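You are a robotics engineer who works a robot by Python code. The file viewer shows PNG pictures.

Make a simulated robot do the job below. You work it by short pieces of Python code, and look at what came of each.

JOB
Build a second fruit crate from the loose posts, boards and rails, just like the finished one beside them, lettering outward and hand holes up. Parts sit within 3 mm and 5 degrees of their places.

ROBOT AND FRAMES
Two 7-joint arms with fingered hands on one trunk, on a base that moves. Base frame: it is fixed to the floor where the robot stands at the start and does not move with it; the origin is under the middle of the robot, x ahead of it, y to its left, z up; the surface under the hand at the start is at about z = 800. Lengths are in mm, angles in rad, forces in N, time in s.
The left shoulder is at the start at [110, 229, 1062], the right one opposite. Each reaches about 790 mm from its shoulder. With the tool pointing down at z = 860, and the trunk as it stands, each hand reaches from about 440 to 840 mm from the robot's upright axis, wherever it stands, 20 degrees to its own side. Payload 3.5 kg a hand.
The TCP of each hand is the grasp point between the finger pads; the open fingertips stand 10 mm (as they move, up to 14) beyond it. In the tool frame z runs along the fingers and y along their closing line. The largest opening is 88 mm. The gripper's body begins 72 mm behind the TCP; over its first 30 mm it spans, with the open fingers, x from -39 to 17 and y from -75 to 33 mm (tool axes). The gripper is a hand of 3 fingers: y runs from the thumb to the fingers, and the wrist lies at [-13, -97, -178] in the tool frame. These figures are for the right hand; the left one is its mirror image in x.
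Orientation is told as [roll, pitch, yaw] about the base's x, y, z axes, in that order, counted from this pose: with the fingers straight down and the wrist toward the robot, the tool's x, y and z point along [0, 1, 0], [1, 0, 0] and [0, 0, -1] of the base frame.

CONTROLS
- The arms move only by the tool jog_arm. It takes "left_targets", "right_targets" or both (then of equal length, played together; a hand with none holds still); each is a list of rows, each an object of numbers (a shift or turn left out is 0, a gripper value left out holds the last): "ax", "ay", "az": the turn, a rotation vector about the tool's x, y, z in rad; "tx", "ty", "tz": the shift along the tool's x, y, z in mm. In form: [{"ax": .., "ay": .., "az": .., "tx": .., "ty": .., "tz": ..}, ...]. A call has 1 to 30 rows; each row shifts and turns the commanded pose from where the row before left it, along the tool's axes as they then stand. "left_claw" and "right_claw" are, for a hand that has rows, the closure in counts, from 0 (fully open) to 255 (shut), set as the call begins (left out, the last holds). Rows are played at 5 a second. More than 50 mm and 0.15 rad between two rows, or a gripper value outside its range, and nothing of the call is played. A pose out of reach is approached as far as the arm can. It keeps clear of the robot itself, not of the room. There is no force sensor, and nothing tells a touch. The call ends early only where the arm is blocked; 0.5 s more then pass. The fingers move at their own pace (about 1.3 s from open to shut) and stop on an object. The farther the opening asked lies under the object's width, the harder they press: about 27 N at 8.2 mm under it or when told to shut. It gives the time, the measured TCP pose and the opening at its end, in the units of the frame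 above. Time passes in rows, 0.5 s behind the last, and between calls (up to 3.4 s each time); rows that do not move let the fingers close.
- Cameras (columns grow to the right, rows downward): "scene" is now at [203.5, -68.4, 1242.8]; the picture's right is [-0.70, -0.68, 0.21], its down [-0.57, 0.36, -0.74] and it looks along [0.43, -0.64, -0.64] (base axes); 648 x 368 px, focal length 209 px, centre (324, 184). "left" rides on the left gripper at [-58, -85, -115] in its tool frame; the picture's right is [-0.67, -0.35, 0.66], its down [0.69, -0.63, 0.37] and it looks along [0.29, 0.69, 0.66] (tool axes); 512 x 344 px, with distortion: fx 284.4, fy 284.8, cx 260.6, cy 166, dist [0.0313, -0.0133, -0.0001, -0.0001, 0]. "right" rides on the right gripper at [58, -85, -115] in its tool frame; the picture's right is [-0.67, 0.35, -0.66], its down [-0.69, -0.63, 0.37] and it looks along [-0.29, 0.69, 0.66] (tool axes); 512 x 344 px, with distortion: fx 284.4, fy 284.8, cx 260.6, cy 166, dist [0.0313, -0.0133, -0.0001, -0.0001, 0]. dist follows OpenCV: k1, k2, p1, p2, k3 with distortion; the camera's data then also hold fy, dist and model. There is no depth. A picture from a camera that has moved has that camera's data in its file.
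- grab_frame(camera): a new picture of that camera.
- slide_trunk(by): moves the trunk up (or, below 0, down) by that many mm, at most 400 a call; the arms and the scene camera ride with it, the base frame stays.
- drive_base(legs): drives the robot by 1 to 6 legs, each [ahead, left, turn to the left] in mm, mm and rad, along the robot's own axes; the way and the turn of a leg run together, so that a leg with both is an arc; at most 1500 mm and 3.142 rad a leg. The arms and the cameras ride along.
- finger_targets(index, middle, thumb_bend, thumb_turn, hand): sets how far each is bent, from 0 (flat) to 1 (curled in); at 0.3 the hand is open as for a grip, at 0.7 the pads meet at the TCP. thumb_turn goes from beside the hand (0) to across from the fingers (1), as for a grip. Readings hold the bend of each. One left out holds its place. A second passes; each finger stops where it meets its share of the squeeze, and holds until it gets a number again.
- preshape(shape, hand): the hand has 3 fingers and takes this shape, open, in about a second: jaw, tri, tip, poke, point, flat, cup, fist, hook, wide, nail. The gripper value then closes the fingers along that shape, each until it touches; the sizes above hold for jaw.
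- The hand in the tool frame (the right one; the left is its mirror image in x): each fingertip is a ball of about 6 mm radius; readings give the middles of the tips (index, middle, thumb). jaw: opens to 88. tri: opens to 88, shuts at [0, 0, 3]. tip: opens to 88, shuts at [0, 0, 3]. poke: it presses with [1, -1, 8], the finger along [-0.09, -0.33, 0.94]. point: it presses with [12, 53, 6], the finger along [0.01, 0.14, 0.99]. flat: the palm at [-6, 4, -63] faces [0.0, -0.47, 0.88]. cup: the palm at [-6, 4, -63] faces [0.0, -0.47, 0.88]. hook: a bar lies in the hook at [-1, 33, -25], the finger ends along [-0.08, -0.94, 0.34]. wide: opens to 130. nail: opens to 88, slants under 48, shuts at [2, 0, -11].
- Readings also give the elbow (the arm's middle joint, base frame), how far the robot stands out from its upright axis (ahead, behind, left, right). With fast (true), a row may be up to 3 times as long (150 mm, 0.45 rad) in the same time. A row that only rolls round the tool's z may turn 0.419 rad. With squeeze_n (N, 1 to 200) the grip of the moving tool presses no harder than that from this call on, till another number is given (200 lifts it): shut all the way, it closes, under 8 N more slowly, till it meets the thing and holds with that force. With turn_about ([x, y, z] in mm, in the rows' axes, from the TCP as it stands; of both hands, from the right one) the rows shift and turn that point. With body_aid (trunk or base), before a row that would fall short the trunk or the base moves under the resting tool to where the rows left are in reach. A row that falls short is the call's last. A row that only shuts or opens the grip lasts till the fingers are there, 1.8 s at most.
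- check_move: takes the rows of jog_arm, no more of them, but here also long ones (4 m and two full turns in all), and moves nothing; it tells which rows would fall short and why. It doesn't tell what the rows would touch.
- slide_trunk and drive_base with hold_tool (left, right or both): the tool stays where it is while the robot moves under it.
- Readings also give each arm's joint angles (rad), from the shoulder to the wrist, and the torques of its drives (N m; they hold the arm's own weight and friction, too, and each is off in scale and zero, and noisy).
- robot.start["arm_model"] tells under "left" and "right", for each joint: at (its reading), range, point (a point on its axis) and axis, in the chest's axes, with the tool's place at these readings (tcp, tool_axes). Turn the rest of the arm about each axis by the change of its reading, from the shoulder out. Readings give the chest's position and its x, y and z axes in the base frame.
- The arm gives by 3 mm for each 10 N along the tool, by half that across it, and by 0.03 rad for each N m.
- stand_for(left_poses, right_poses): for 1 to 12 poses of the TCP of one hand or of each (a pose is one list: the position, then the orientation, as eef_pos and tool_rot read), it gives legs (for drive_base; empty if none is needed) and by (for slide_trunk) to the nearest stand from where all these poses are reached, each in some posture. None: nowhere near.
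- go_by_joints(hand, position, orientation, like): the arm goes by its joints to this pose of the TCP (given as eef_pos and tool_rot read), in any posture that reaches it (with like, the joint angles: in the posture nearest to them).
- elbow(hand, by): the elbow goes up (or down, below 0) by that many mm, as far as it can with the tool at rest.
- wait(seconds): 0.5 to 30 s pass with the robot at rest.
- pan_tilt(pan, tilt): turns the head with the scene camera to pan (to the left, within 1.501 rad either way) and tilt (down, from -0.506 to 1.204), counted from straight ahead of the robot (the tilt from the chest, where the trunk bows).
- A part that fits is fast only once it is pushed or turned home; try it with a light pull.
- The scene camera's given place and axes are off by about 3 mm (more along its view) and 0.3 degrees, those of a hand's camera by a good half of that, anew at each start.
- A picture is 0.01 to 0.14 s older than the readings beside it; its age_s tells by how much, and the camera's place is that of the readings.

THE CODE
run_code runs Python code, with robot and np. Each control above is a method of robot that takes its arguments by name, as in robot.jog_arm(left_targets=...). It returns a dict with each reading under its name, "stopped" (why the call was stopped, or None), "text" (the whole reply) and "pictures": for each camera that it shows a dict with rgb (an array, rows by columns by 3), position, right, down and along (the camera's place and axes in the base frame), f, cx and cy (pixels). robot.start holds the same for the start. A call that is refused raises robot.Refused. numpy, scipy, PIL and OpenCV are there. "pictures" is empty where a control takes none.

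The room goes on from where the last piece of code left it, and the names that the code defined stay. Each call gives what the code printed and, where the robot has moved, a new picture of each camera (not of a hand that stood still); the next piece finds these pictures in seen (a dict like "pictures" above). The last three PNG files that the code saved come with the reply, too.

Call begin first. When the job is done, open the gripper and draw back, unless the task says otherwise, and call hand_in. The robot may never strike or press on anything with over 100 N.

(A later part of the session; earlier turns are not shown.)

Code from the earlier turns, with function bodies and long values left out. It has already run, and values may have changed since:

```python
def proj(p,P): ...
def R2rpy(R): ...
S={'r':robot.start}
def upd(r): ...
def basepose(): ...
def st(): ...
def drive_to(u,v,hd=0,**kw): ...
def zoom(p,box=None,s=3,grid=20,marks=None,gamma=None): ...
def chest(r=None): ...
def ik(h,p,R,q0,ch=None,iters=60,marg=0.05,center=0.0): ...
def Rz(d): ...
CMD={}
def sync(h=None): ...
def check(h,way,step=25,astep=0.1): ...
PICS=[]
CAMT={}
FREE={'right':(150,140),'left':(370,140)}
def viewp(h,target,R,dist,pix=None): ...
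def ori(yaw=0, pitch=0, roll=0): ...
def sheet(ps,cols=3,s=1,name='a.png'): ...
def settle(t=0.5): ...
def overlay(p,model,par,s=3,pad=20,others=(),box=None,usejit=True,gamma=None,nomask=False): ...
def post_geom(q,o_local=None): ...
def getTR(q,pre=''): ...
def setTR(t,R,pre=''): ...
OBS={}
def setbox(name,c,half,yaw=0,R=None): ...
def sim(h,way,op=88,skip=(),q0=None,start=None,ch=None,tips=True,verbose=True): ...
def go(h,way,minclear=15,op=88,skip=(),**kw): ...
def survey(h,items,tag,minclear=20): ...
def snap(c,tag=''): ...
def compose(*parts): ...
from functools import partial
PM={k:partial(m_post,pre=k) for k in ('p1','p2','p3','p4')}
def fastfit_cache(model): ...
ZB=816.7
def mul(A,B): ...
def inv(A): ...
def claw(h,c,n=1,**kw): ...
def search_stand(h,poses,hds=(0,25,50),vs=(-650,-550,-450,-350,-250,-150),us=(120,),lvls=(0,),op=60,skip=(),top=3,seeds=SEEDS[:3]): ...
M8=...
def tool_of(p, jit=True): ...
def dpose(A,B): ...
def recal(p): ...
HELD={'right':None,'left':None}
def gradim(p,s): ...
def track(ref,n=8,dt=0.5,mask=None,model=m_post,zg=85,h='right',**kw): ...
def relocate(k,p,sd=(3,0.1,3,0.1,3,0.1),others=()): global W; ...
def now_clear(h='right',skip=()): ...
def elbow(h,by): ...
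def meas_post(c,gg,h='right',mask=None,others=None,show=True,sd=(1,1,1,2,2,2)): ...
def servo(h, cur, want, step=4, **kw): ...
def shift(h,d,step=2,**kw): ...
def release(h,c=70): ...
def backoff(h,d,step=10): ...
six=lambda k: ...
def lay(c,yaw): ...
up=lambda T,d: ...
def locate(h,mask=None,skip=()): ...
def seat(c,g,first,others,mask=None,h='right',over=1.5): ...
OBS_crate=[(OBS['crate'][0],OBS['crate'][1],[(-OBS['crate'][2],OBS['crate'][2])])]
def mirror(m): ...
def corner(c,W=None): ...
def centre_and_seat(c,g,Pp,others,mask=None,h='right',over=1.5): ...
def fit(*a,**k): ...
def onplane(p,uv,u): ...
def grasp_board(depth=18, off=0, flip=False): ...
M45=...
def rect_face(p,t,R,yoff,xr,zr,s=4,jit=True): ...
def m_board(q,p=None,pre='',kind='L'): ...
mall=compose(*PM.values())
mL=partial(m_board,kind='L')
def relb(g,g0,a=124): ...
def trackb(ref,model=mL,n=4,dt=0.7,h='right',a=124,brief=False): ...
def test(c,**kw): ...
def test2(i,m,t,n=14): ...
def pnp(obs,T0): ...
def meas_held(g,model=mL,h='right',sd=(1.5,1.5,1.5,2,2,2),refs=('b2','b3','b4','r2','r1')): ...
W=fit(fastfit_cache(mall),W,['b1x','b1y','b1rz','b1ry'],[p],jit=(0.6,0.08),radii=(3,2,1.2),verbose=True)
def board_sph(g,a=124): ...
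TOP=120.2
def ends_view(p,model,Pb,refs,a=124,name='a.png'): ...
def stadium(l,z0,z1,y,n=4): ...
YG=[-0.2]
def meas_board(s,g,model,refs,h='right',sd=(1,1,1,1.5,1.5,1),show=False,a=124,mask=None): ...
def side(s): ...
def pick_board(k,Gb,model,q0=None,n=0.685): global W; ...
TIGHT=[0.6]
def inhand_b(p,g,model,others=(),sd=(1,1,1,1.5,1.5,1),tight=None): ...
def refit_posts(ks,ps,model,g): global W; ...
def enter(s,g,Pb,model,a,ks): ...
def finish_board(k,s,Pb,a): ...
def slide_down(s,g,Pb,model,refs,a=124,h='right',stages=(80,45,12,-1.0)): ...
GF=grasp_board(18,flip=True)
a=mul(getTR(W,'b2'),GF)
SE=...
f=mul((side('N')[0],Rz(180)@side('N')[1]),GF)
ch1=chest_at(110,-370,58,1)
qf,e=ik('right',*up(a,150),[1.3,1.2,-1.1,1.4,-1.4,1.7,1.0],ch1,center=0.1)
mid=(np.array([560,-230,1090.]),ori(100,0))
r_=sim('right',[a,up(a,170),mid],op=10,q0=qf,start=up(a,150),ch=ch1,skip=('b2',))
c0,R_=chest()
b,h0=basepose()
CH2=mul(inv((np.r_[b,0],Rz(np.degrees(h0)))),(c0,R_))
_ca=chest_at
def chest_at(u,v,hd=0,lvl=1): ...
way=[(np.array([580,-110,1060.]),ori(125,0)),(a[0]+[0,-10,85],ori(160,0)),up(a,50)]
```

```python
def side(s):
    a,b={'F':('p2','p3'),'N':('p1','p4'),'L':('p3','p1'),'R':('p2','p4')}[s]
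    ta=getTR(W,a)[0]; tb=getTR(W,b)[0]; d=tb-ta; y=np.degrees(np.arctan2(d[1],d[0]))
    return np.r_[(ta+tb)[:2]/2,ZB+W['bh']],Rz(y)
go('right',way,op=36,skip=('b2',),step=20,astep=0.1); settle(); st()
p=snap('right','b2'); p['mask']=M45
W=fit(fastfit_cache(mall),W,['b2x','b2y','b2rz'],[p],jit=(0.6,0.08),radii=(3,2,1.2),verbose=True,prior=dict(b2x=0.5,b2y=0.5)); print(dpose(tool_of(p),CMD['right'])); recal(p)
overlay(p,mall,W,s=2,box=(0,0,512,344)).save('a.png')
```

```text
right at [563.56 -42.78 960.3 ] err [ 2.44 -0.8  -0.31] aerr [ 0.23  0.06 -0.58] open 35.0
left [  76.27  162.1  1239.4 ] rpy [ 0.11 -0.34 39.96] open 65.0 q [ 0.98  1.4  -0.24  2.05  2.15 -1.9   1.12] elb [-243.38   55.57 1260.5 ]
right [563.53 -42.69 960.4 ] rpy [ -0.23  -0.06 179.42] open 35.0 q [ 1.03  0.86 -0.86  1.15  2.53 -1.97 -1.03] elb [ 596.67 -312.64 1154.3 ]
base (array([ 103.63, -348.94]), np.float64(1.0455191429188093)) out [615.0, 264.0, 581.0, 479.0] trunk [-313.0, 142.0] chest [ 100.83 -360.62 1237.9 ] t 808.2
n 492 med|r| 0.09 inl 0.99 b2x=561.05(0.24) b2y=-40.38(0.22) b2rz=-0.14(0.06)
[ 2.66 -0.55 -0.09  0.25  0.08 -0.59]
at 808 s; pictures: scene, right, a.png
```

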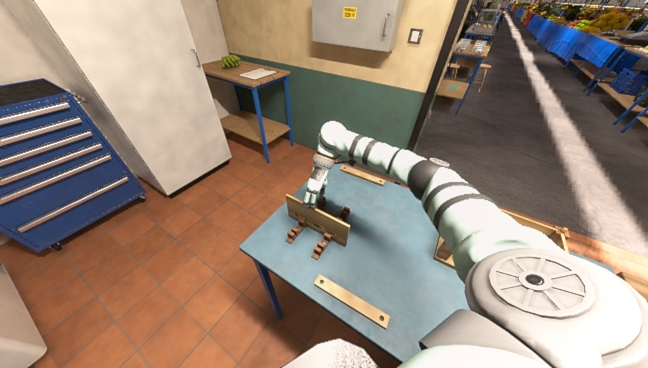

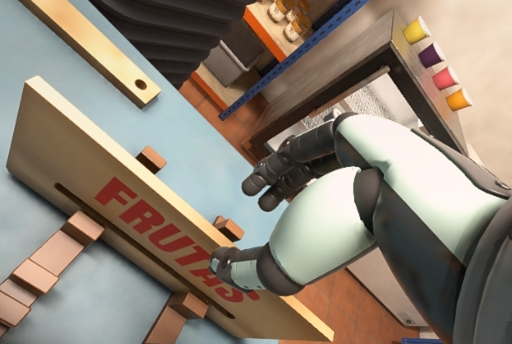

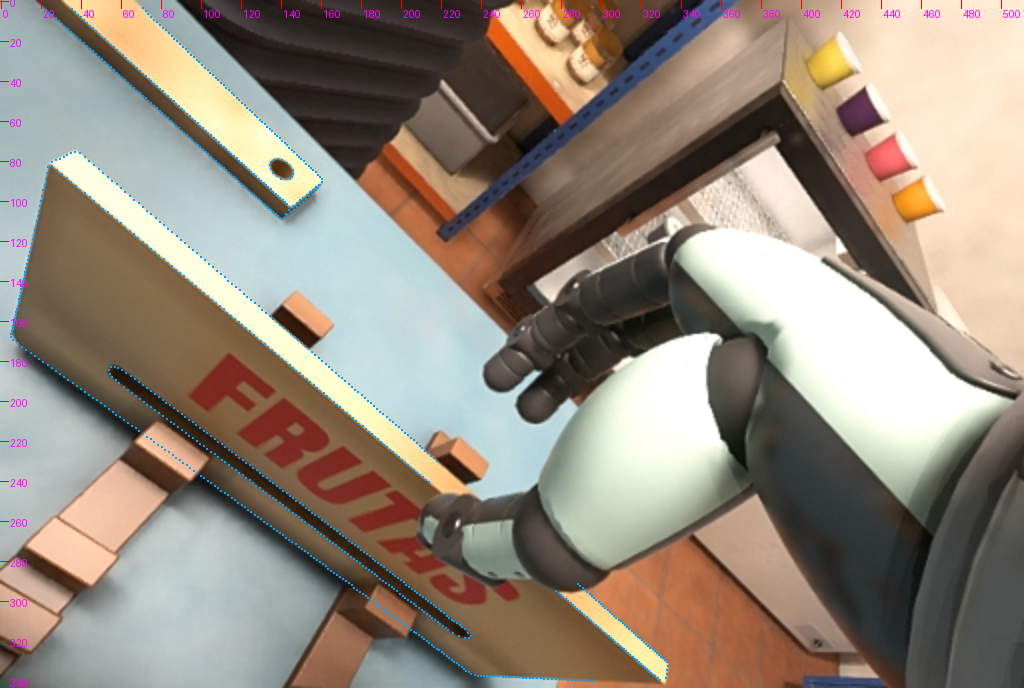

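```python
a=mul(getTR(W,'b2'),GF)
go('right',[up(a,25),a],op=36,skip=('b2',),step=8,minclear=10); settle()
claw('right',205,n=2)
r=upd(robot.finger_targets(index=0.685,middle=0.685,thumb_bend=0.685,hand='right')); settle(1.0); r=S['r']
print(r['right_opening'],r['right_fingertips'],r['right_bend'])
shift('right',(0,0,12),step=3)
g,q,p=trackb(inv(GF),model=mL,n=2,dt=0.6,brief=True)
shift('right',(0,0,34),step=3)
g,q,p=trackb(inv(GF),model=mL,n=4,dt=0.8,brief=True); print(S['r']['right_fingertips'],S['r']['right_bend'])
c0=CMD['right']
way=[(c0[0]+[20,-40,20],ori(150,0)),(c0[0]+[50,-90,70],ori(115,0)),(np.array([640,-200,1090.]),ori(70,0))]
HELD['right']=board_sph(g); OBS.pop('b2'); setbox('rack',(590,-40,818),(135,70,19))
sim('right',way,op=8); print(check('right',way)[:200])
```

```text
right at [560.85 -41.57 910.  ] err [-0.2   0.31 -0.61] aerr [-0.17 -0.17  0.31] open 35.0
3.4 [[6.7, 7.1, 2.2], [-7.5, 7.2, 3.0], [0.1, -9.9, 1.8]] [0.7, 0.7, 0.65, 1.0]
right at [561.46 -41.77 921.8 ] err [ 0.41  0.11 -0.81] aerr [-0.17 -0.17  0.19] open 3.4
rot x [0.68 0.65] 
rot y [-2.52 -2.52] 
rot z [-0.21 -0.23] 
open [3.4 3.4] grip [-1.04 -0.35 -0.66]
right at [560.88 -40.81 955.5 ] err [-0.17  1.07 -1.11] aerr [-0.17 -0.17  0.19] open 3.4
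rot x [-2.24 -2.34 -2.43 -2.45] 
rot y [-2.14 -2.06 -2.07 -2.06] 
rot z [0.88 0.88 0.87 0.88] 
open [3.4 3.4 3.4 3.4] grip [-1.35  0.17 -1.6 ]
[[6.7, 7.1, 2.2], [-7.5, 7.2, 3.0], [-1.0, -10.0, 1.7]] [0.7, 0.7, 0.65, 1.0]
sim clear (15.0, 'held', 'rack', array([565., -50., 961.])) margin 0.33 err 0.000 q [ 0.51  2.01 -0.62  2.18  1.73 -0.71  0.68]
every row is in reach
right fingertips at the last pose, as now bent (base frame): [[527.0, -406.0, 1087.0], [537.0, -415.0, 1087.0], [521.0, -424.0, 1089.0]]
at 822 s; pictures: scene, right
```

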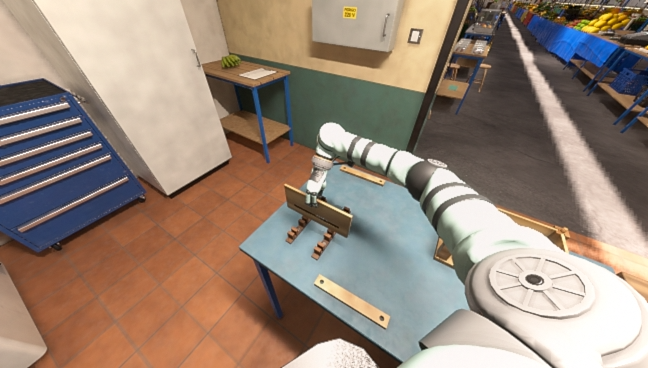

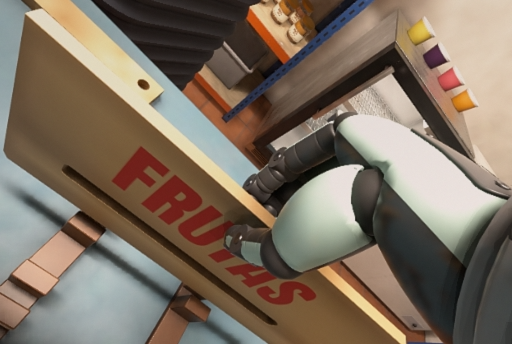

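```python
import inspect
print(st())
print(way)
print(g)
```

```text
left [  76.33  162.23 1239.3 ] rpy [ 0.11 -0.34 39.96] open 65.0 q [ 0.98  1.4  -0.24  2.05  2.15 -1.9   1.12] elb [-243.38   55.57 1260.5 ]
right [561.04 -40.96 955.7 ] rpy [   0.17    0.17 -179.95] open 3.4 q [ 1.03  0.84 -0.86  1.14  2.52 -1.98 -1.03] elb [ 596.1 -312.  1153.8]
base (array([ 103.63, -348.94]), np.float64(1.0455191429188093)) out [617.0, 264.0, 581.0, 476.0] trunk [-313.0, 142.0] chest [ 100.89 -360.49 1237.9 ] t 822.2
None
[(array([581.05, -81.88, 976.61]), array([[-0.5 , -0.87,  0.  ],
       [-0.87,  0.5 ,  0.  ],
       [ 0.  ,  0.  , -1.  ]])), (array([ 611.05, -131.88, 1026.61]), array([[-0.91, -0.42,  0.  ],
       [-0.42,  0.91,  0.  ],
       [ 0.  ,  0.  , -1.  ]])), (array([ 640., -200., 1090.]), array([[-0.94,  0.34,  0.  ],
       [ 0.34,  0.94,  0.  ],
       [ 0.  ,  0.  , -1.  ]]))]
(array([  0.5 ,   0.94, -13.37]), array([[-1.  ,  0.01,  0.04],
       [ 0.02,  1.  ,  0.04],
       [-0.04,  0.04, -1.  ]]))
at 822 s; pictures: none, as the robot has not moved
```

```python
GH=g
go('right',way,op=8,step=15,astep=0.06,minclear=8)
settle(0.6)
p=snap('right','carry'); p['mask']=M8
g2,q=inhand_b(p,GH,mL,sd=(1,1,1,2,1.5,1))
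print(dpose(g2,GH)); st()
```

```text
right at [ 639.79 -198.93 1089.1 ] err [-0.21  1.07 -0.9 ] aerr [-0.03  0.25  0.56] open 3.4
[-1.45 -0.86 -1.04  0.67  1.02  0.21]
left [  75.81  161.92 1239.7 ] rpy [ 0.11 -0.34 39.96] open 65.0 q [ 0.99  1.39 -0.24  2.05  2.15 -1.9   1.12] elb [-244.91   58.73 1259.5 ]
right [ 639.97 -198.86 1089.  ] rpy [ 0.11  0.06 70.68] open 3.4 q [ 0.54  2.02 -0.65  2.18  1.75 -0.72  0.66] elb [ 579.06 -563.94 1360.  ]
base (array([ 103.63, -348.94]), np.float64(1.0455191429188093)) out [492.0, 264.0, 580.0, 591.0] trunk [-313.0, 142.0] chest [ 101.48 -361.76 1236.5 ] t 830.5
at 830 s; pictures: scene, right
```

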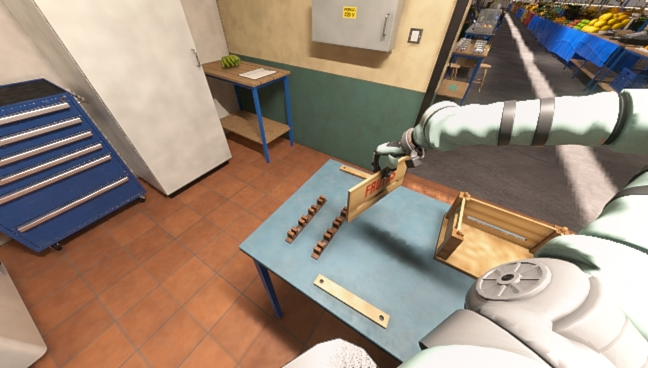

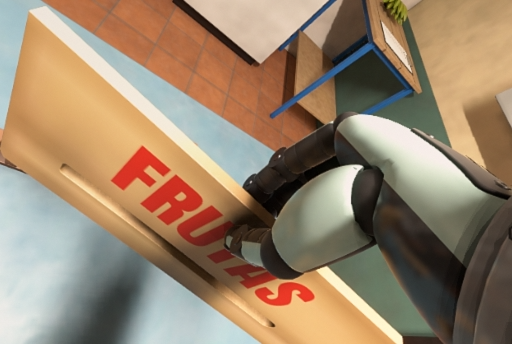

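```python
GH=g2
tg=mul(side('N'),inv(GH)); print(tg[0],np.degrees(R2rpy(tg[1])) if np.abs(R2rpy(tg[1])).max()<3.2 else R2rpy(tg[1]))
out=search_stand('right',[up(tg,150),up(tg,70),tg],hds=(0,15,30),vs=(-600,-500,-400,-300),us=(110,),lvls=(1,2),op=8,skip=('p1','p4','base','b3','b4','b1'),top=12)
```

```text
[ 702.29 -580.76  922.02] [ 1.05 -3.11 -0.82]
   hd 0 u 110 v -500 l 2 m0.95 (-3.4, 'held', 'plate') [ 1.41  0.72 -1.15  1.55  1.33 -1.56  1.65]
   hd 0 u 110 v -600 l 1 m0.94 (-3.4, 'held', 'plate') [ 1.93  0.63 -1.2   1.49  1.71 -1.82  1.87]
   hd 0 u 110 v -300 l 2 m0.88 (-3.4, 'held', 'plate') [ 1.2   1.17 -1.03  1.63  1.41 -1.26  1.19]
   hd 0 u 110 v -400 l 2 m0.87 (-3.4, 'held', 'plate') [ 1.31  0.97 -1.1   1.65  1.35 -1.43  1.46]
   hd 15 u 110 v -600 l 2 m0.85 (-3.4, 'held', 'plate') [ 1.42  0.83 -1.21  1.66  1.39 -1.73  1.98]
   hd 0 u 110 v -500 l 1 m0.74 (-3.4, 'held', 'plate') [ 1.85  0.93 -1.18  1.69  1.72 -1.75  1.75]
   hd 0 u 110 v -600 l 2 m0.67 (-3.4, 'held', 'plate') [ 1.5   0.43 -1.17  1.32  1.31 -1.63  1.73]
   hd 0 u 110 v -300 l 1 m0.67 (-3.4, 'held', 'plate') [ 1.56  1.4  -0.98  1.75  1.76 -1.53  1.25]
   hd 15 u 110 v -500 l 2 m0.66 (-3.4, 'held', 'plate') [ 1.3   1.13 -1.15  1.85  1.38 -1.61  1.85]
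   hd 0 u 110 v -400 l 1 m0.65 (-3.4, 'held', 'plate') [ 1.72  1.18 -1.09  1.78  1.73 -1.66  1.54]
   hd 15 u 110 v -600 l 1 m0.63 (-3.4, 'held', 'plate') [ 1.92  1.05 -1.3   1.8   1.8  -1.86  2.05]
   hd 15 u 110 v -300 l 2 m0.63 (-3.4, 'held', 'plate') [ 0.98  1.64 -0.99  1.89  1.41 -1.11  1.31]
at 830 s; pictures: none, as the robot has not moved
```

```python
r=drive_to(110,-440,np.radians(30)); print(r['stopped']); sync(); st()
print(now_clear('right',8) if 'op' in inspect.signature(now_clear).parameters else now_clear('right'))
```

```text
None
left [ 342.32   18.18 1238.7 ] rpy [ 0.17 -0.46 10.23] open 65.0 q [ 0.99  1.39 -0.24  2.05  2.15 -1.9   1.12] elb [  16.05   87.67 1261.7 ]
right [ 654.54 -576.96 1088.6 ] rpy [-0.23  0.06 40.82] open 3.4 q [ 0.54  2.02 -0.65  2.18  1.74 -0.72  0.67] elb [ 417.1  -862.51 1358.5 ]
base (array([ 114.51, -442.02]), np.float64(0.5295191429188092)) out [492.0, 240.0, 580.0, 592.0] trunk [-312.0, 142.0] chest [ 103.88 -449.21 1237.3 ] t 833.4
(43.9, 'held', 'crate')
at 833 s; pictures: scene, right, left
```

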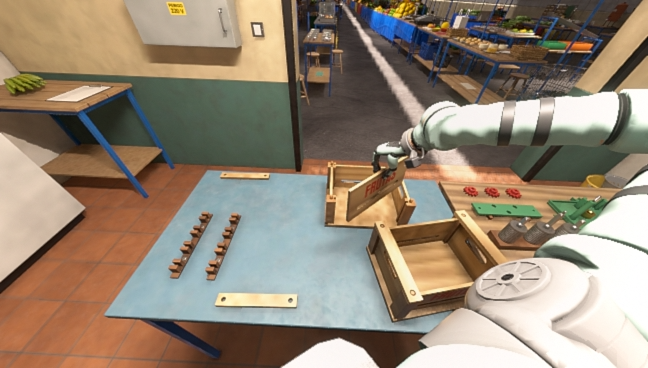

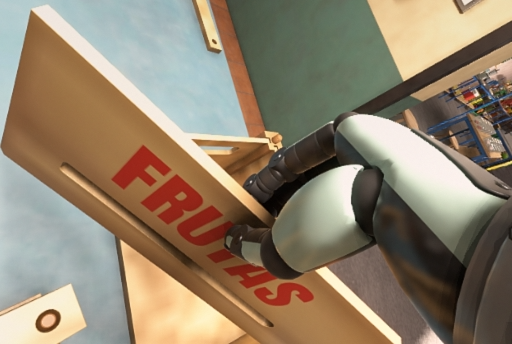

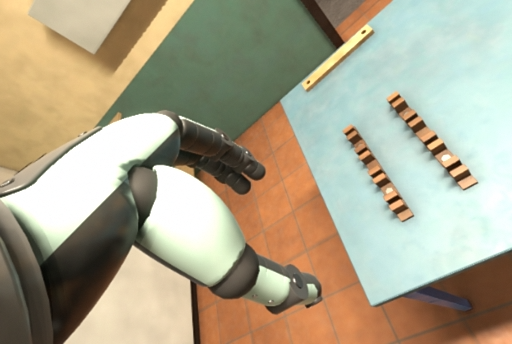

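```python
go('right',[((690,-540,1095),ori(22))],op=8,step=15,astep=0.06,minclear=15)
r=drive_to(108,-500,0,hold_tool='right'); print(r['stopped'],r['text'][:300]); sync(); st()
p=snap('right','carry'); p['mask']=M8
g2,q=inhand_b(p,GH,mL,sd=(1,1,1,2,1.5,1)); print(dpose(g2,GH))
```

```text
right at [ 689.07 -540.24 1096.2 ] err [-0.93 -0.24  1.2 ] aerr [-0.28  0.07  0.2 ] open 3.5
None t: 841.4
left_eef_pos: [422.8, -397.5, 1238.9]
left_tool_rot: [0.002, -0.008, -0.722]
left_opening: 65.0
left_shape: jaw
left_bend: [0.41, 0.41, 0.41, 0.99]
left_fingertips: [[-5.5, 38.4, 4.7], [8.7, 37.9, 2.4], [0.3, -39.3, 3.3]]
left_joint angles: [0.984, 1.398, -0.237, 2.051, 2.149, -1.899, 1.121
left [ 537.17 -219.58 1238.9 ] rpy [  0.11  -0.46 -20.37] open 65.0 q [ 0.98  1.4  -0.24  2.05  2.15 -1.9   1.12] elb [ 287.78    4.85 1261.6 ]
right [ 689.09 -541.41 1095.3 ] rpy [ 0.    0.06 21.69] open 3.5 q [ 1.33  0.6  -0.9   1.48  1.43 -1.59  1.14] elb [ 438.83 -816.15 1203.8 ]
base (array([ 105.84, -499.23]), np.float64(-0.0004808570811907775)) out [628.0, 262.0, 582.0, 388.0] trunk [-312.0, 142.0] chest [  96.16 -499.41 1238.8 ] t 841.4
[-0.56 -0.34  0.52 -0.98  0.7  -0.08]
at 841 s; pictures: scene, right, left
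```

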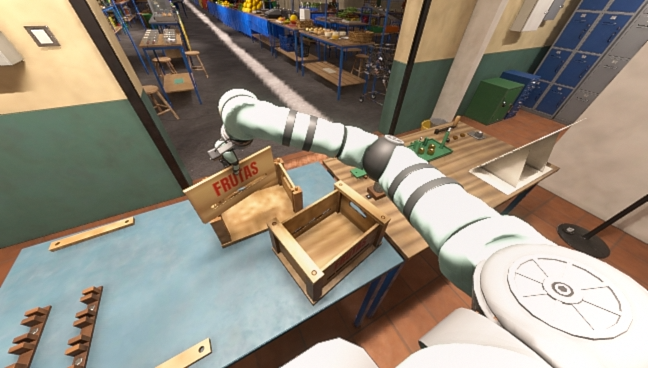

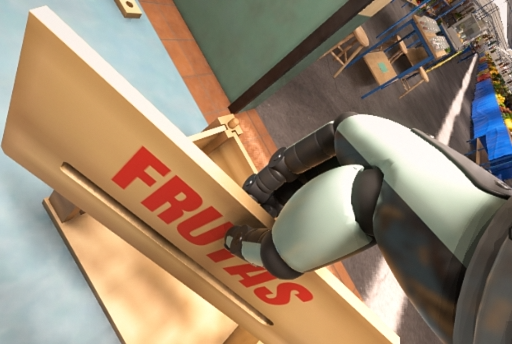

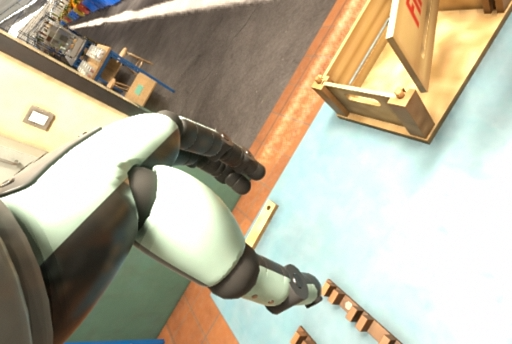

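```python
GH=g2
tg=mul(side('N'),inv(GH))
go('right',[up(tg,160)],op=8,step=10,astep=0.05,minclear=10)
settle(0.8)
REF=['base','p1','p2','p3','p4','b1','b3','b4']
print(YG,TIGHT)
YG[0]=-0.6; TIGHT[0]=0.3
p,g,Pb=meas_board('N',GH,mL,REF,show=True,sd=(1,1,1,2,1.5,1))
```

```text
right at [ 703.59 -581.69 1082.2 ] err [ 1.22 -1.31 -0.33] aerr [0.05 0.18 0.17] open 3.5
[-0.7] [0.6]
+end [-0.55 -3.48 40.73] -end [-0.55 -1.99 40.56] top [ -0.6    1.68 160.26] rot [-2.11 -0.03 -0.34] | slip [ 0.4   0.85  0.51  1.96 -0.19  0.54] | t-c [0.77 0.24 0.74]
at 844 s; pictures: scene, right, a.png
```

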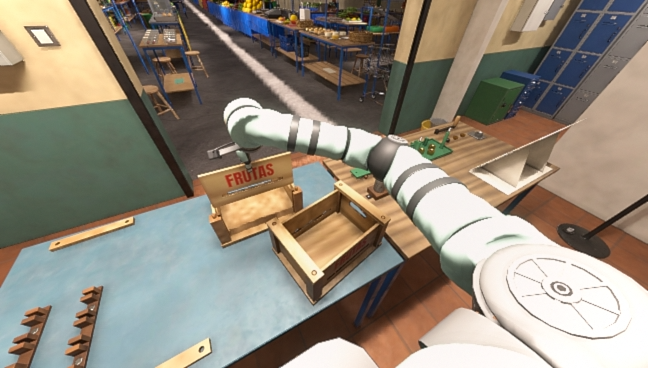

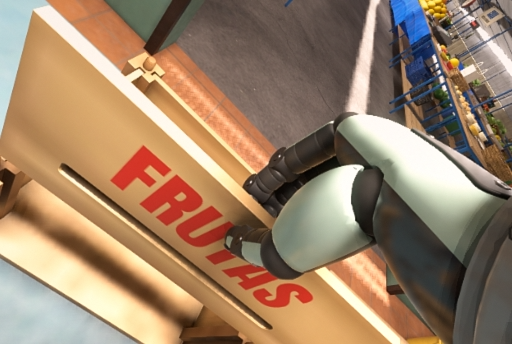

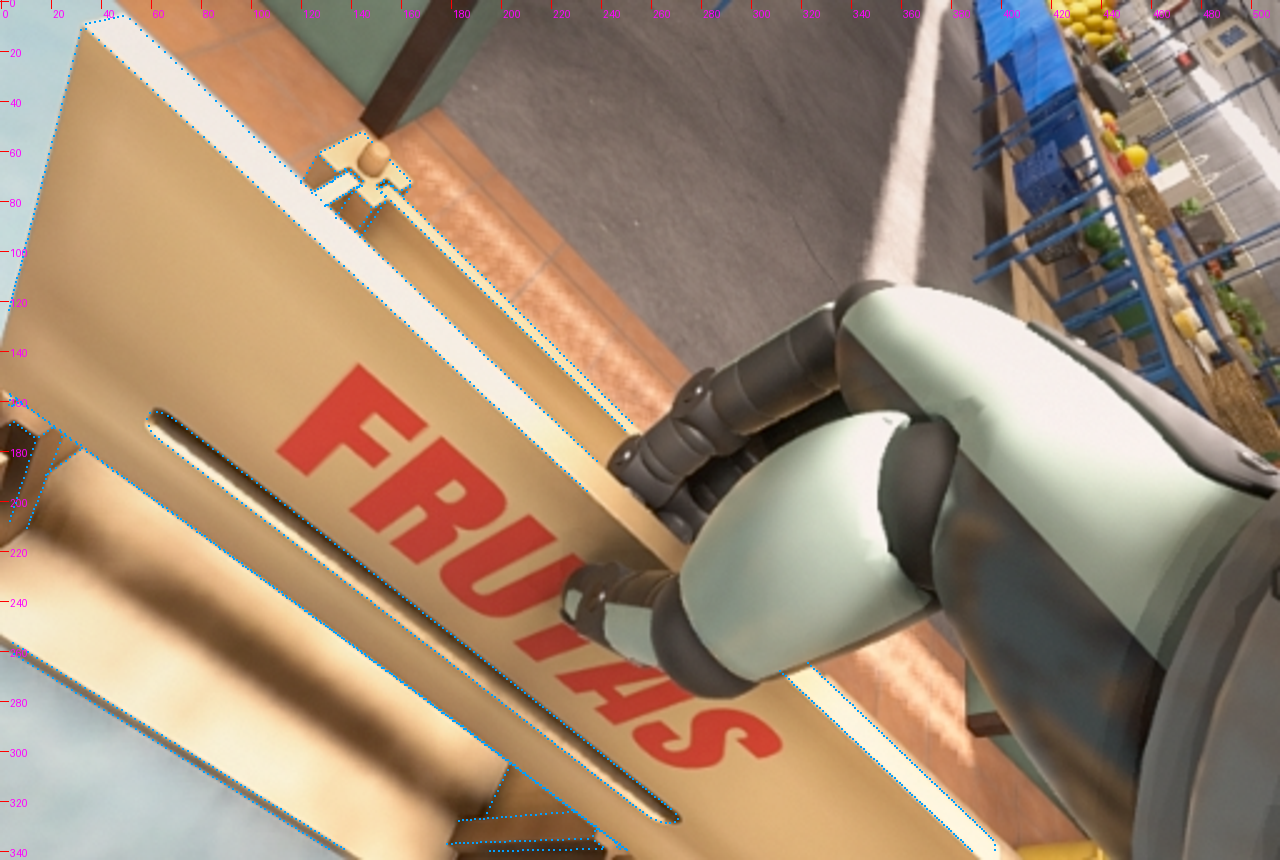

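```python
servo('right',Pb,up(side('N'),TOP+18),step=3,quiet=True); settle(1)
p,g,Pb=meas_board('N',g,mL,REF,show=True)
pl=snap('left','N_left')
ref=fastfit_cache(compose(*[PM[k] for k in REF]))
overlay(pl,compose(partial(mL,pre='h'),ref),dict(W,**setTR(*Pb,'h')),s=5,box=(290,0,512,160),gamma=1.5).save('b.png')
```

```text
+end [ 0.08 -2.16 18.86] -end [ 0.08 -0.63 18.32] top [ -0.18  -0.87 138.29] rot [-0.25 -0.12 -0.35] | slip [-0.14 -0.15 -0.17 -0.01  0.11 -0.01] | t-c [-0.02  0.5   0.69]
at 847 s; pictures: scene, right, a.png, b.png
```

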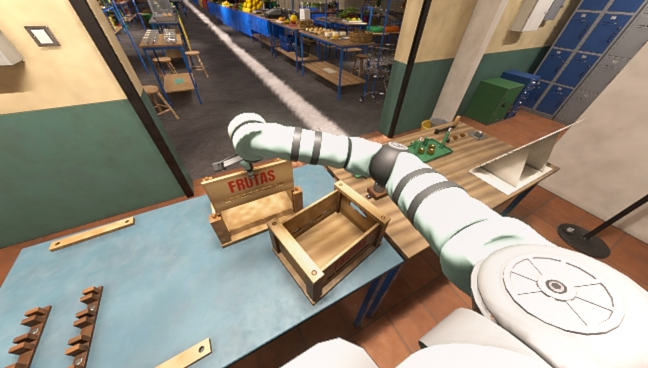

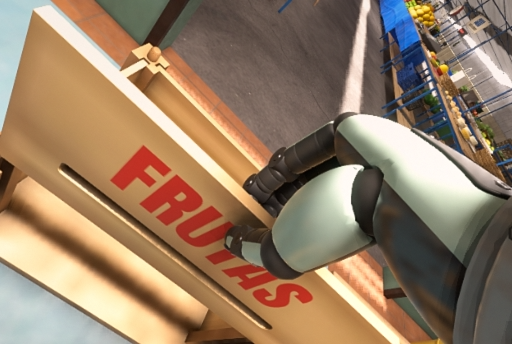

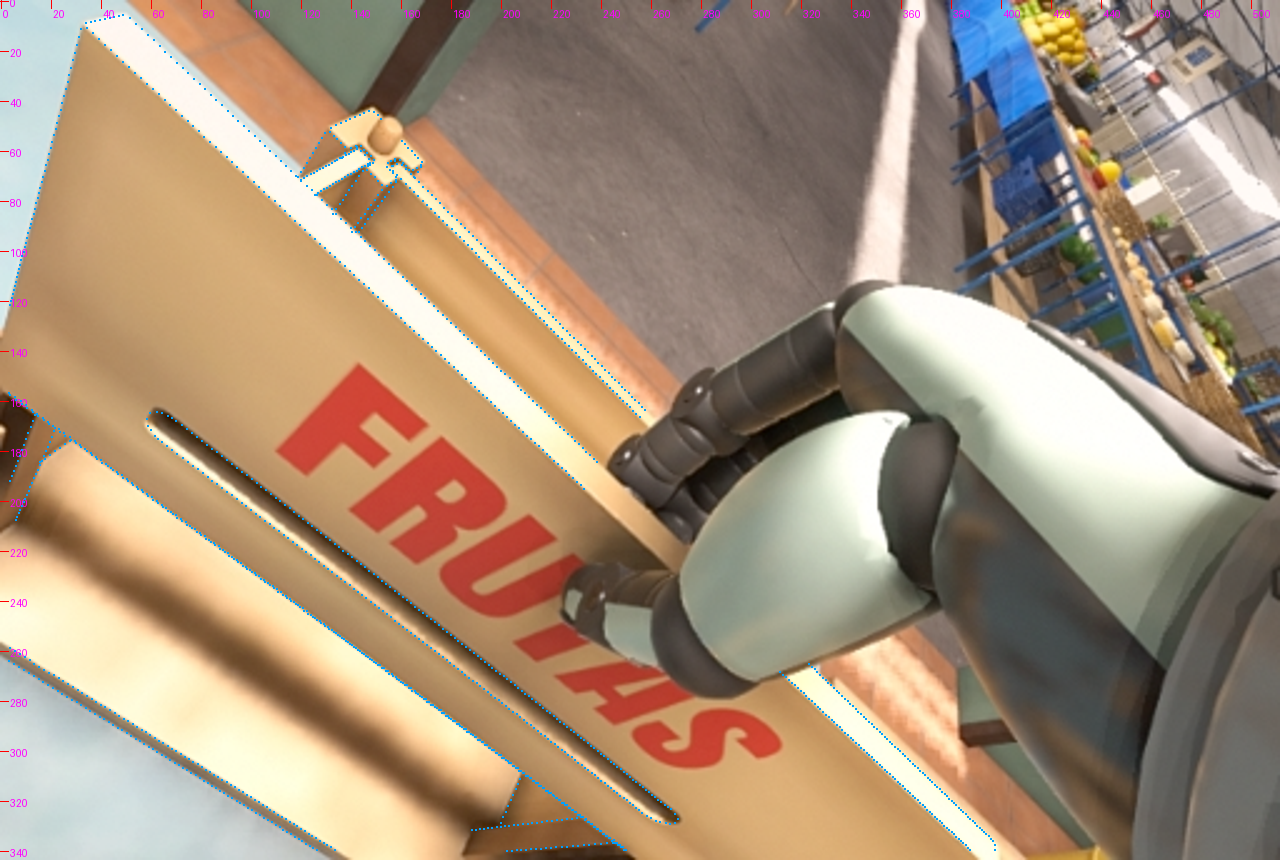

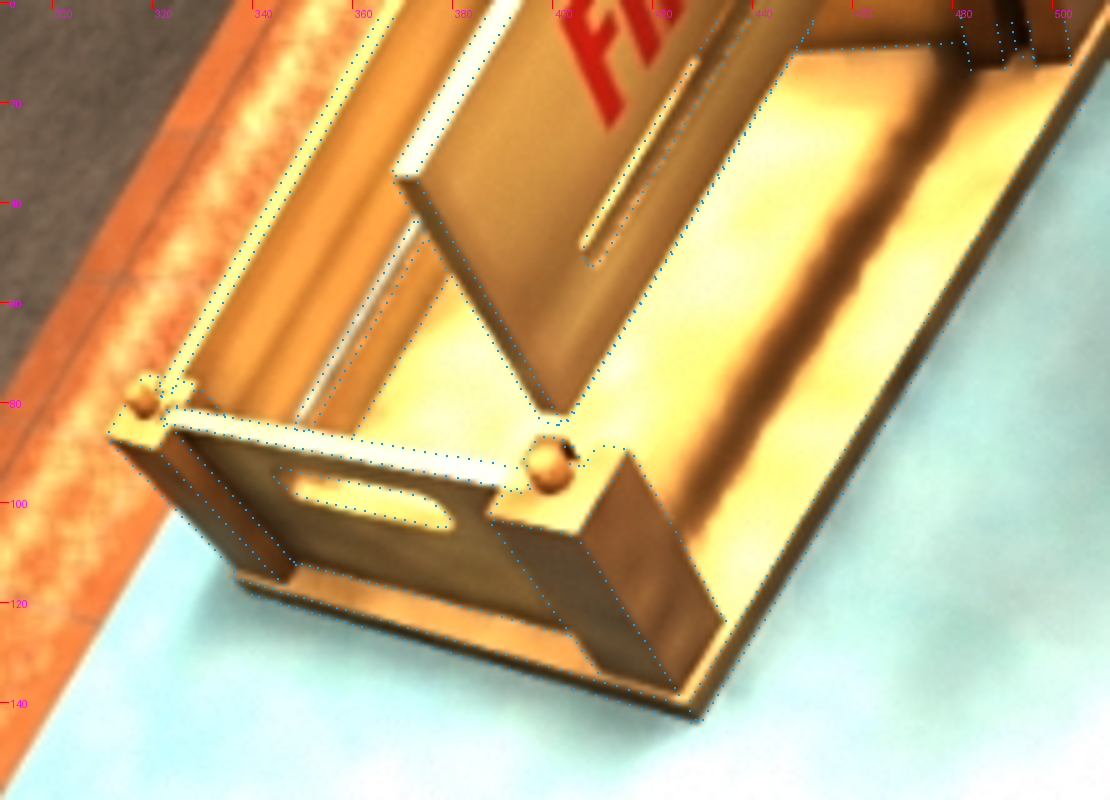

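```python
W_bak=dict(W)
p,g,Pb=enter('N',g,Pb,mL,124,['p1','p4'])
print({k:round(W[k]-W_bak[k],2) for k in W if abs(W[k]-W_bak[k])>1e-6})
pl=snap('left','N_left')
overlay(pl,compose(partial(mL,pre='h'),ref),dict(W,**setTR(*Pb,'h')),s=5,box=(290,0,512,160),gamma=1.5).save('b.png')
```

```text
+end [-0.01  0.45 18.81] -end [-0.   -0.31 18.05] top [ -0.37   0.04 138.13] rot [ 0.01 -0.18  0.18] | slip [ 0.17  0.2   0.16  0.41 -0.19 -0.03] | t-c [-0.1   0.71  0.76]
n 296 med|r| 0.10 inl 0.96 p1x=701.51(0.27) p1y=-449.36(0.23) p4x=701.18(0.38) p4y=-715.28(0.46)
+end [0.38 0.86 3.68] -end [0.38 0.04 4.15] top [  0.6    0.52 123.62] rot [-0.03  0.11  0.19] | slip [-0.21 -0.04 -0.01  0.03  0.29  0.03] | t-c [0.56 0.16 0.25]
+end [-0.52 -0.31  4.17] -end [-0.52 -1.12  4.  ] top [ -0.6   -0.35 123.78] rot [-0.18 -0.04  0.19] | slip [ 0.01  0.06  0.05  0.14 -0.09 -0.01] | t-c [ 0.14  0.76 -0.13]
+end [-0.53 -0.84  4.12] -end [-0.52  0.48  5.96] top [  0.37  -0.15 124.74] rot [-0.02  0.43 -0.31] | slip [ 0.03  0.07  0.08  0.08  0.01 -0.02] | t-c [-0.06  0.45  0.49]
+end [ 0.24 -0.18  5.41] -end [ 0.25 -0.14  3.53] top [ -0.66  -0.18 124.17] rot [ 0.01 -0.43 -0.01] | slip [ 0.03 -0.13 -0.21 -0.02 -0.27  0.04] | t-c [-0.1   1.04  0.25]
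+end [-0.06  0.03 -8.78] -end [-0.06 -0.01 -8.82] top [ -0.07   0.3  110.9 ] rot [-0.14 -0.01  0.01] | slip [-0.05  0.12  0.19  0.12  0.36  0.02] | t-c [0.14 0.38 0.63]
Traceback (most recent call last):
  File "code139", line 3, in <module>
    print({k:round(W[k]-W_bak[k],2) for k in W if abs(W[k]-W_bak[k])>1e-6})
                                                  ^^^^^^^^^^^^^^^^^^^^^^^
ValueError: The truth value of an array with more than one element is ambiguous. Use a.any() or a.all()
at 858 s; pictures: scene, right
```

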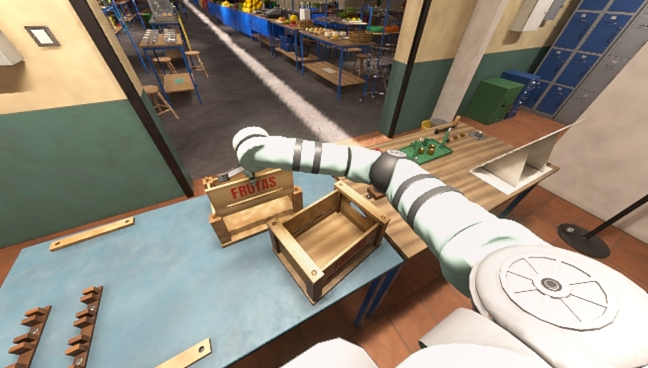

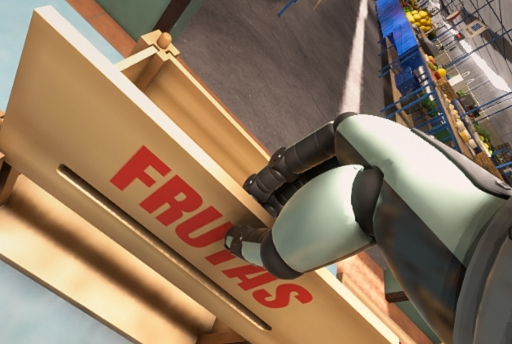

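```python
p,g,Pb=slide_down('N',g,Pb,mL,REF)
pl=snap('left','N_left')
overlay(pl,compose(partial(mL,pre='h'),ref),dict(W,**setTR(*Pb,'h')),s=5,box=(290,0,512,160),gamma=1.5).save('b.png')
```

```text
+end [ -0.72   0.55 -39.86] -end [ -0.72   0.96 -39.86] top [-0.72  1.34 79.84] rot [-0.28 -0.   -0.09] | slip [-0.01  0.1   0.14  0.14  0.05  0.07] | t-c [1.25 1.05 0.6 ]
+end [ -1.22   0.34 -75.07] -end [ -1.22   1.08 -74.87] top [-1.13 -0.77 44.72] rot [ 0.71  0.05 -0.17] | slip [ 0.17 -0.19  0.17 -0.96 -0.03  0.1 ] | t-c [0.12 1.74 0.5 ]
+end [  -0.52   -0.46 -109.4 ] -end [  -0.52   -0.38 -108.33] top [ 0.    0.33 10.83] rot [-0.36  0.25 -0.02] | slip [ 0.    0.48  0.39  1.11  0.25 -0.16] | t-c [ 0.25  1.28 -0.32]
+end [  -0.03   -0.35 -121.68] -end [  -0.03    0.   -120.64] top [ 0.47 -0.56 -1.46] rot [ 0.19  0.24 -0.08] | slip [ 0.14 -0.4  -0.48 -0.26 -0.19  0.13] | t-c [ 0.05  0.7  -1.22]
at 869 s; pictures: scene, right, b.png
```

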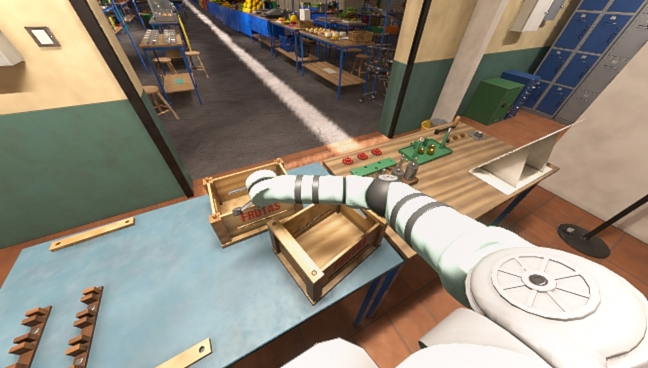

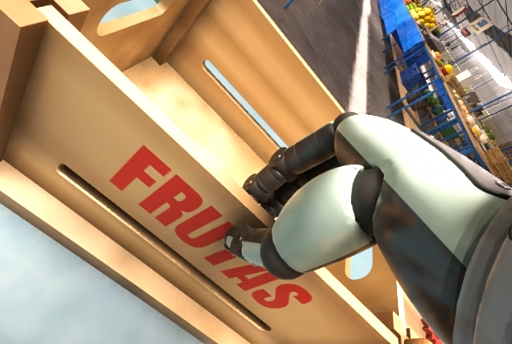

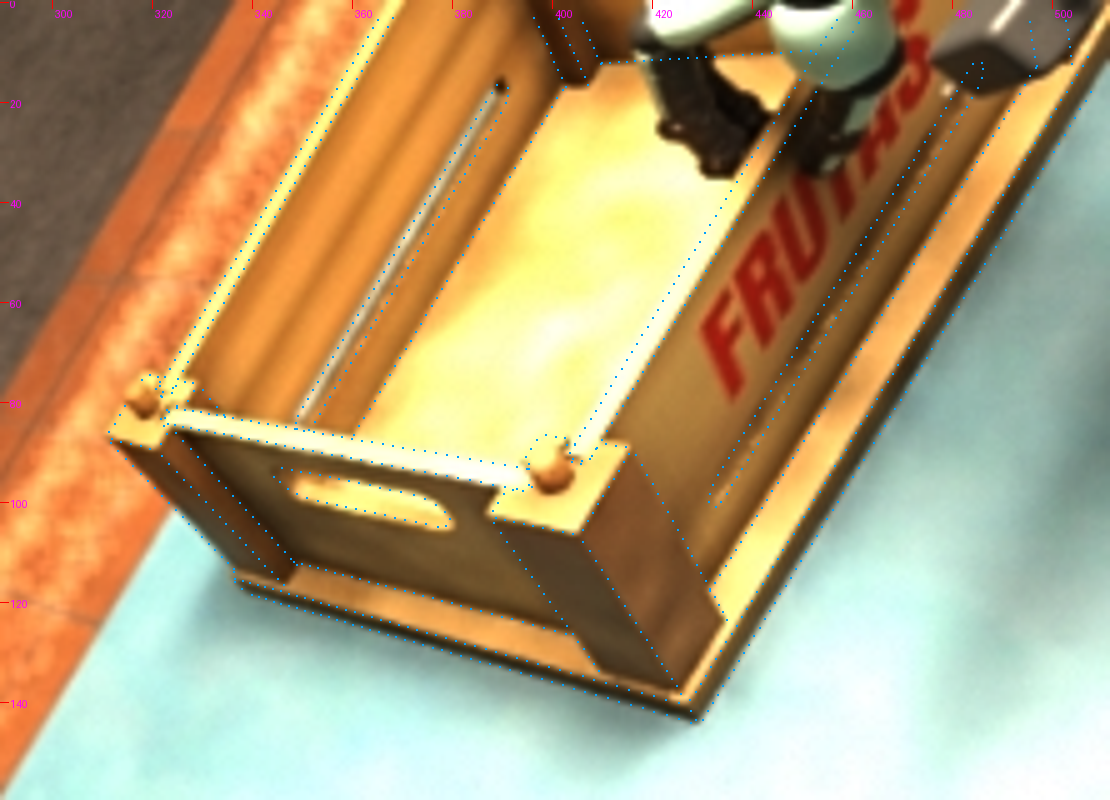

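```python
print(finish_board('b2','N',Pb,124))
go('right',up(CMD['right'],80),op=36,step=15)
claw('right',0,n=2)
print({k:v for k,v in W.items() if not isinstance(v,np.ndarray)})
```

```text
right at [ 702.13 -581.5   982.8 ] err [ 0.94  0.94 -0.26] aerr [0.18 0.03 0.12] open 36.3
True
right at [ 703.22 -580.44 1062.4 ] err [ 2.04  2.   -0.66] aerr [0.18 0.03 0.12] open 36.3
{'x': np.float64(794.9487447837754), 'y': np.float64(-583.0039012069083), 'z': np.float64(817.1832979872801), 'yaw': np.float64(-0.06807859783418124), 'bu': 224, 'bv': 304, 'hu': 186, 'hv': 266, 'hole': np.float64(20.75431640525765), 'T': np.float64(16.856145187831626), 'rx': 0, 'ry': 0, 'W': 31.8, 'L': 120, 'gw': 9.8, 'gd': 8, 'tw': 19.8, 'tl': 16.1, 'ch': 4, 'chs': 1.6, 'pd': 12, 'pl': 15, 'rl': np.float64(222.0144226642168), 'rw': np.float64(31.86349014059396), 'rt': np.float64(13.199830077522886), 'rs': 186, 'rd': np.float64(12.669030387774642), 'lenL': 247.6, 'lenS': 167.7, 'bt': 7.5, 'bh': 119.7, 'p1x': np.float64(701.5142682945874), 'p1y': np.float64(-449.3555138854269), 'p1z': np.float64(816.7), 'p1rx': 0, 'p1ry': 0, 'p1rz': np.float64(-0.05321049494958264), 'p2x': np.float64(887.9556695851247), 'p2y': np.float64(-716.3083895168716), 'p2z': np.float64(816.7), 'p2rx': 0, 'p2ry': 0, 'p2rz': np.float64(0.45849752773820024), 'p3x': np.float64(888.4199334253232), 'p3y': np.float64(-449.550308523252), 'p3z': np.float64(816.7), 'p3rx': 0, 'p3ry': 0, 'p3rz': np.float64(-1.6485505132091665), 'p4x': np.float64(701.1756897551761), 'p4y': np.float64(-715.2766614074131), 'p4z': np.float64(816.7), 'p4rx': 0, 'p4ry': 0, 'p4rz': np.float64(0.24433092742864765), 'r1x': np.float64(418.09276119247005), 'r1y': np.float64(-251.76224180681365), 'r1z': np.float64(813.0448063858975), 'r1rx': 0, 'r1ry': 0, 'r1rz': np.float64(0.1566460243599832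), 'r2x': np.float64(942.6890563112051), 'r2y': np.float64(-51.82677724414963), 'r2z': np.float64(812.5293085089884), 'r2rx': 0, 'r2ry': 0, 'r2rz': np.float64(0.5218348739879423), 'b1x': np.float64(888.1021940094955), 'b1y': np.float64(-583.1999629019433), 'b1z': np.float64(936.4000000000001), 'b1rx': 0, 'b1ry': 0, 'b1rz': 0, 'b2x': np.float64(701.3449790248817), 'b2y': np.float64(-582.31608764642), 'b2z': np.float64(936.4000000000001), 'b2rx': 0, 'b2ry': 0, 'b2rz': 0, 'b3x': np.float64(795.0956526421164), 'b3y': np.float64(-449.1567400205359), 'b3z': np.float64(936.4000000000001), 'b3rx': 0, 'b3ry': 0, 'b3rz': 0, 'b4x': np.float64(794.6569607026044), 'b4y': np.float64(-715.7366654149039), 'b4z': np.float64(936.4000000000001), 'b4rx': 0, 'b4ry': 0, 'b4rz': 0, 'cb': 3, 'cw': 1.5, 'sl': np.float64(90.28694710375474), 'sz0': np.float64(75.80934572225019), 'sz1': np.float64(88.24892559980694), 'hl': np.float64(40.7525251037304), 'hz0': np.float64(19.424526831716843), 'hz1': np.float64(43.13858079023491)}
at 876 s; pictures: scene, right
```

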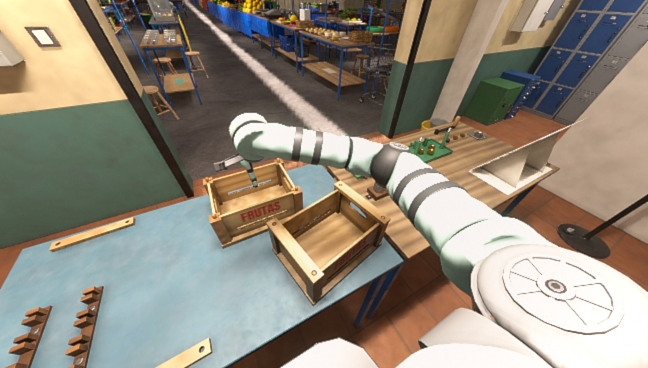

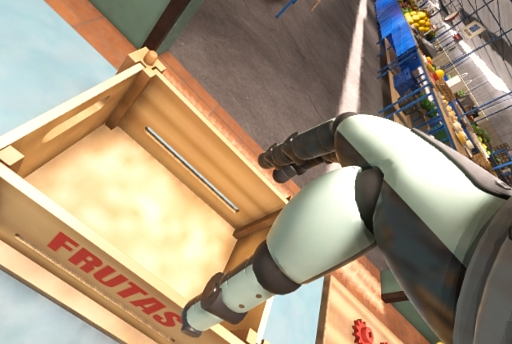

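```python
REF=['base','p1','p2','p3','p4','b1','b2','b3','b4']
print(FREE,CAMT); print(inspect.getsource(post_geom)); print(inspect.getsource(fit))
n0=len(PICS)
items=[((795,-449,937),ori(20),270,(130,130)),
       ((701,-449,945),ori(0),150,(130,130)),
       ((701,-715,945),ori(0),150,(130,130)),
       ((795,-716,937),ori(10),270,(130,130))]
for T_,R_,d_,px_ in items: print(viewp('right',T_,R_,d_,px_))
print(type(PICS))
```

```text
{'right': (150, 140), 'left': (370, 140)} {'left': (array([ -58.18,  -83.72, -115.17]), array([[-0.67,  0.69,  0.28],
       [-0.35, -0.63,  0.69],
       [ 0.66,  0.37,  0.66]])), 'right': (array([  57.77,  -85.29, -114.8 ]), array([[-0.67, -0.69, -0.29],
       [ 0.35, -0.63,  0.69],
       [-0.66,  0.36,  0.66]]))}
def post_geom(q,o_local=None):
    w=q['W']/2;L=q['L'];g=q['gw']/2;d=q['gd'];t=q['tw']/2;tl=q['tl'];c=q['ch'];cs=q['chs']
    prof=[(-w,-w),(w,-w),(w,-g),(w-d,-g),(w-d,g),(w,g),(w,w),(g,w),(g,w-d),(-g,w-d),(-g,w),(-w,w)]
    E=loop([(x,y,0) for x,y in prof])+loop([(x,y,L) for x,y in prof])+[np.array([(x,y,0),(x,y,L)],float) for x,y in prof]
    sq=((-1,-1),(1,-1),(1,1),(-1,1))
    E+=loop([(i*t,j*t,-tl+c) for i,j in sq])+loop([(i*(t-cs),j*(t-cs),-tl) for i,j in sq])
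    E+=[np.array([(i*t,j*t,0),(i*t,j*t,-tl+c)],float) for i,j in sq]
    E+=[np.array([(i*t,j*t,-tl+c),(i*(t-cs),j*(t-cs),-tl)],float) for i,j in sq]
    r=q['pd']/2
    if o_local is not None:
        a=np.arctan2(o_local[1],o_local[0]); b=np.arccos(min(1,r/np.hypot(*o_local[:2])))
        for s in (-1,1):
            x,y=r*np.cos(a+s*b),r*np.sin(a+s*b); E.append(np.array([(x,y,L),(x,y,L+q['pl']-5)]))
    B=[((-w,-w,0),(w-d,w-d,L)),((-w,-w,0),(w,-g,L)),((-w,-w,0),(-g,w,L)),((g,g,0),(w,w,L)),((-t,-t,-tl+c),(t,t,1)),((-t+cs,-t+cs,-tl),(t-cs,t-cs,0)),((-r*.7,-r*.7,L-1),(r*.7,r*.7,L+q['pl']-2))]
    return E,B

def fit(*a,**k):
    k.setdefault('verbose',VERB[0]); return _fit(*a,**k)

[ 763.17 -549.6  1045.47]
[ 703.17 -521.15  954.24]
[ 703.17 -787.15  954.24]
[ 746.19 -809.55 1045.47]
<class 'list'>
at 876 s; pictures: none, as the robot has not moved
```

```python
n0=len(PICS)
items=[((795,-449,937),ori(20),290,(140,140)),
       ((701,-449,945),ori(0),220,(150,140)),
       ((888,-449,945),ori(10),250,(150,140)),
       ((888,-716,945),ori(10),250,(150,140)),
       ((701,-715,945),ori(0),220,(150,140))]
survey('right',items,'pegs',minclear=20)
ps=PICS[n0:]; print(len(ps))
```

```text
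skip [ 842.56 -523.95 1035.07] right hand would fall short: row 1 (row 1: the arm is stretched; short by 37.0 mm and 0.035 rad; the last pose is in reach with the trunk moved by -150.0 mm; with body_aid the robot looks for a place from which the rows are in reach)
right fingertips at the last pose, as now bent (base frame): [[648.0, -795.0, 1032.0], [647.0, -809.0, 1032.0], [550.0, -781.0, 1034.0]]
skip [ 842.56 -790.95 1035.07] right hand would fall short: row 1 (row 1: the arm is stretched; short by 21.0 mm and 0.017 rad; the last pose is in reach with the trunk moved by -50.0 mm; with body_aid the robot looks for a place from which the rows are in reach)
right fingertips at the last pose, as now bent (base frame): [[553.0, -1044.0, 1031.0], [551.0, -1058.0, 1031.0], [455.0, -1030.0, 1033.0]]
3
at 883 s; pictures: scene, right
```

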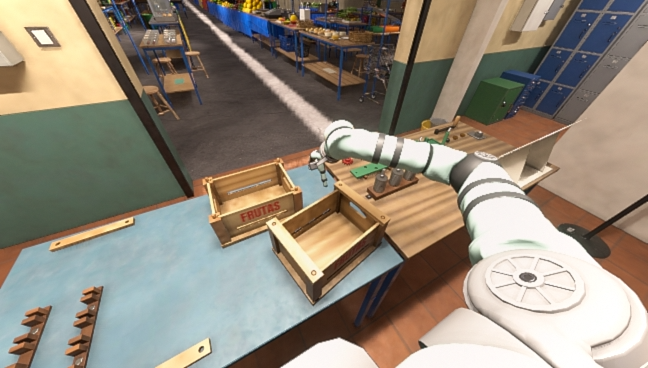

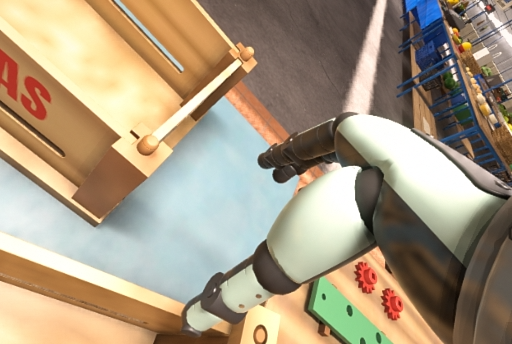

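```python
ref=fastfit_cache(compose(*[PM[k] for k in REF]))
fit(ref,W,[],ps,jit=(0.6,0.08),radii=(3,2,1.2),others=OBS_crate,sp=3,verbose=True)
ims=[]
for p_,c in ((ps[1],(701.5,-449.3,942)),(ps[2],(701.2,-715.3,942)),(ps[0],(888.4,-449.5,942))):
    u_,v_=proj(p_,np.array([c]))[0]
    ims.append(overlay(p_,ref,W,s=7,box=(u_-35,v_-35,u_+35,v_+35)))
ims.append(zoom(ps[2],(225,285,295,344),7))
sheet(ims,cols=2,name='a.png')
sheet(ps,cols=2,s=1.3,name='b.png')
```

```text
n 2472 med|r| 0.20 inl 0.90
at 883 s; pictures: a.png, b.png
```

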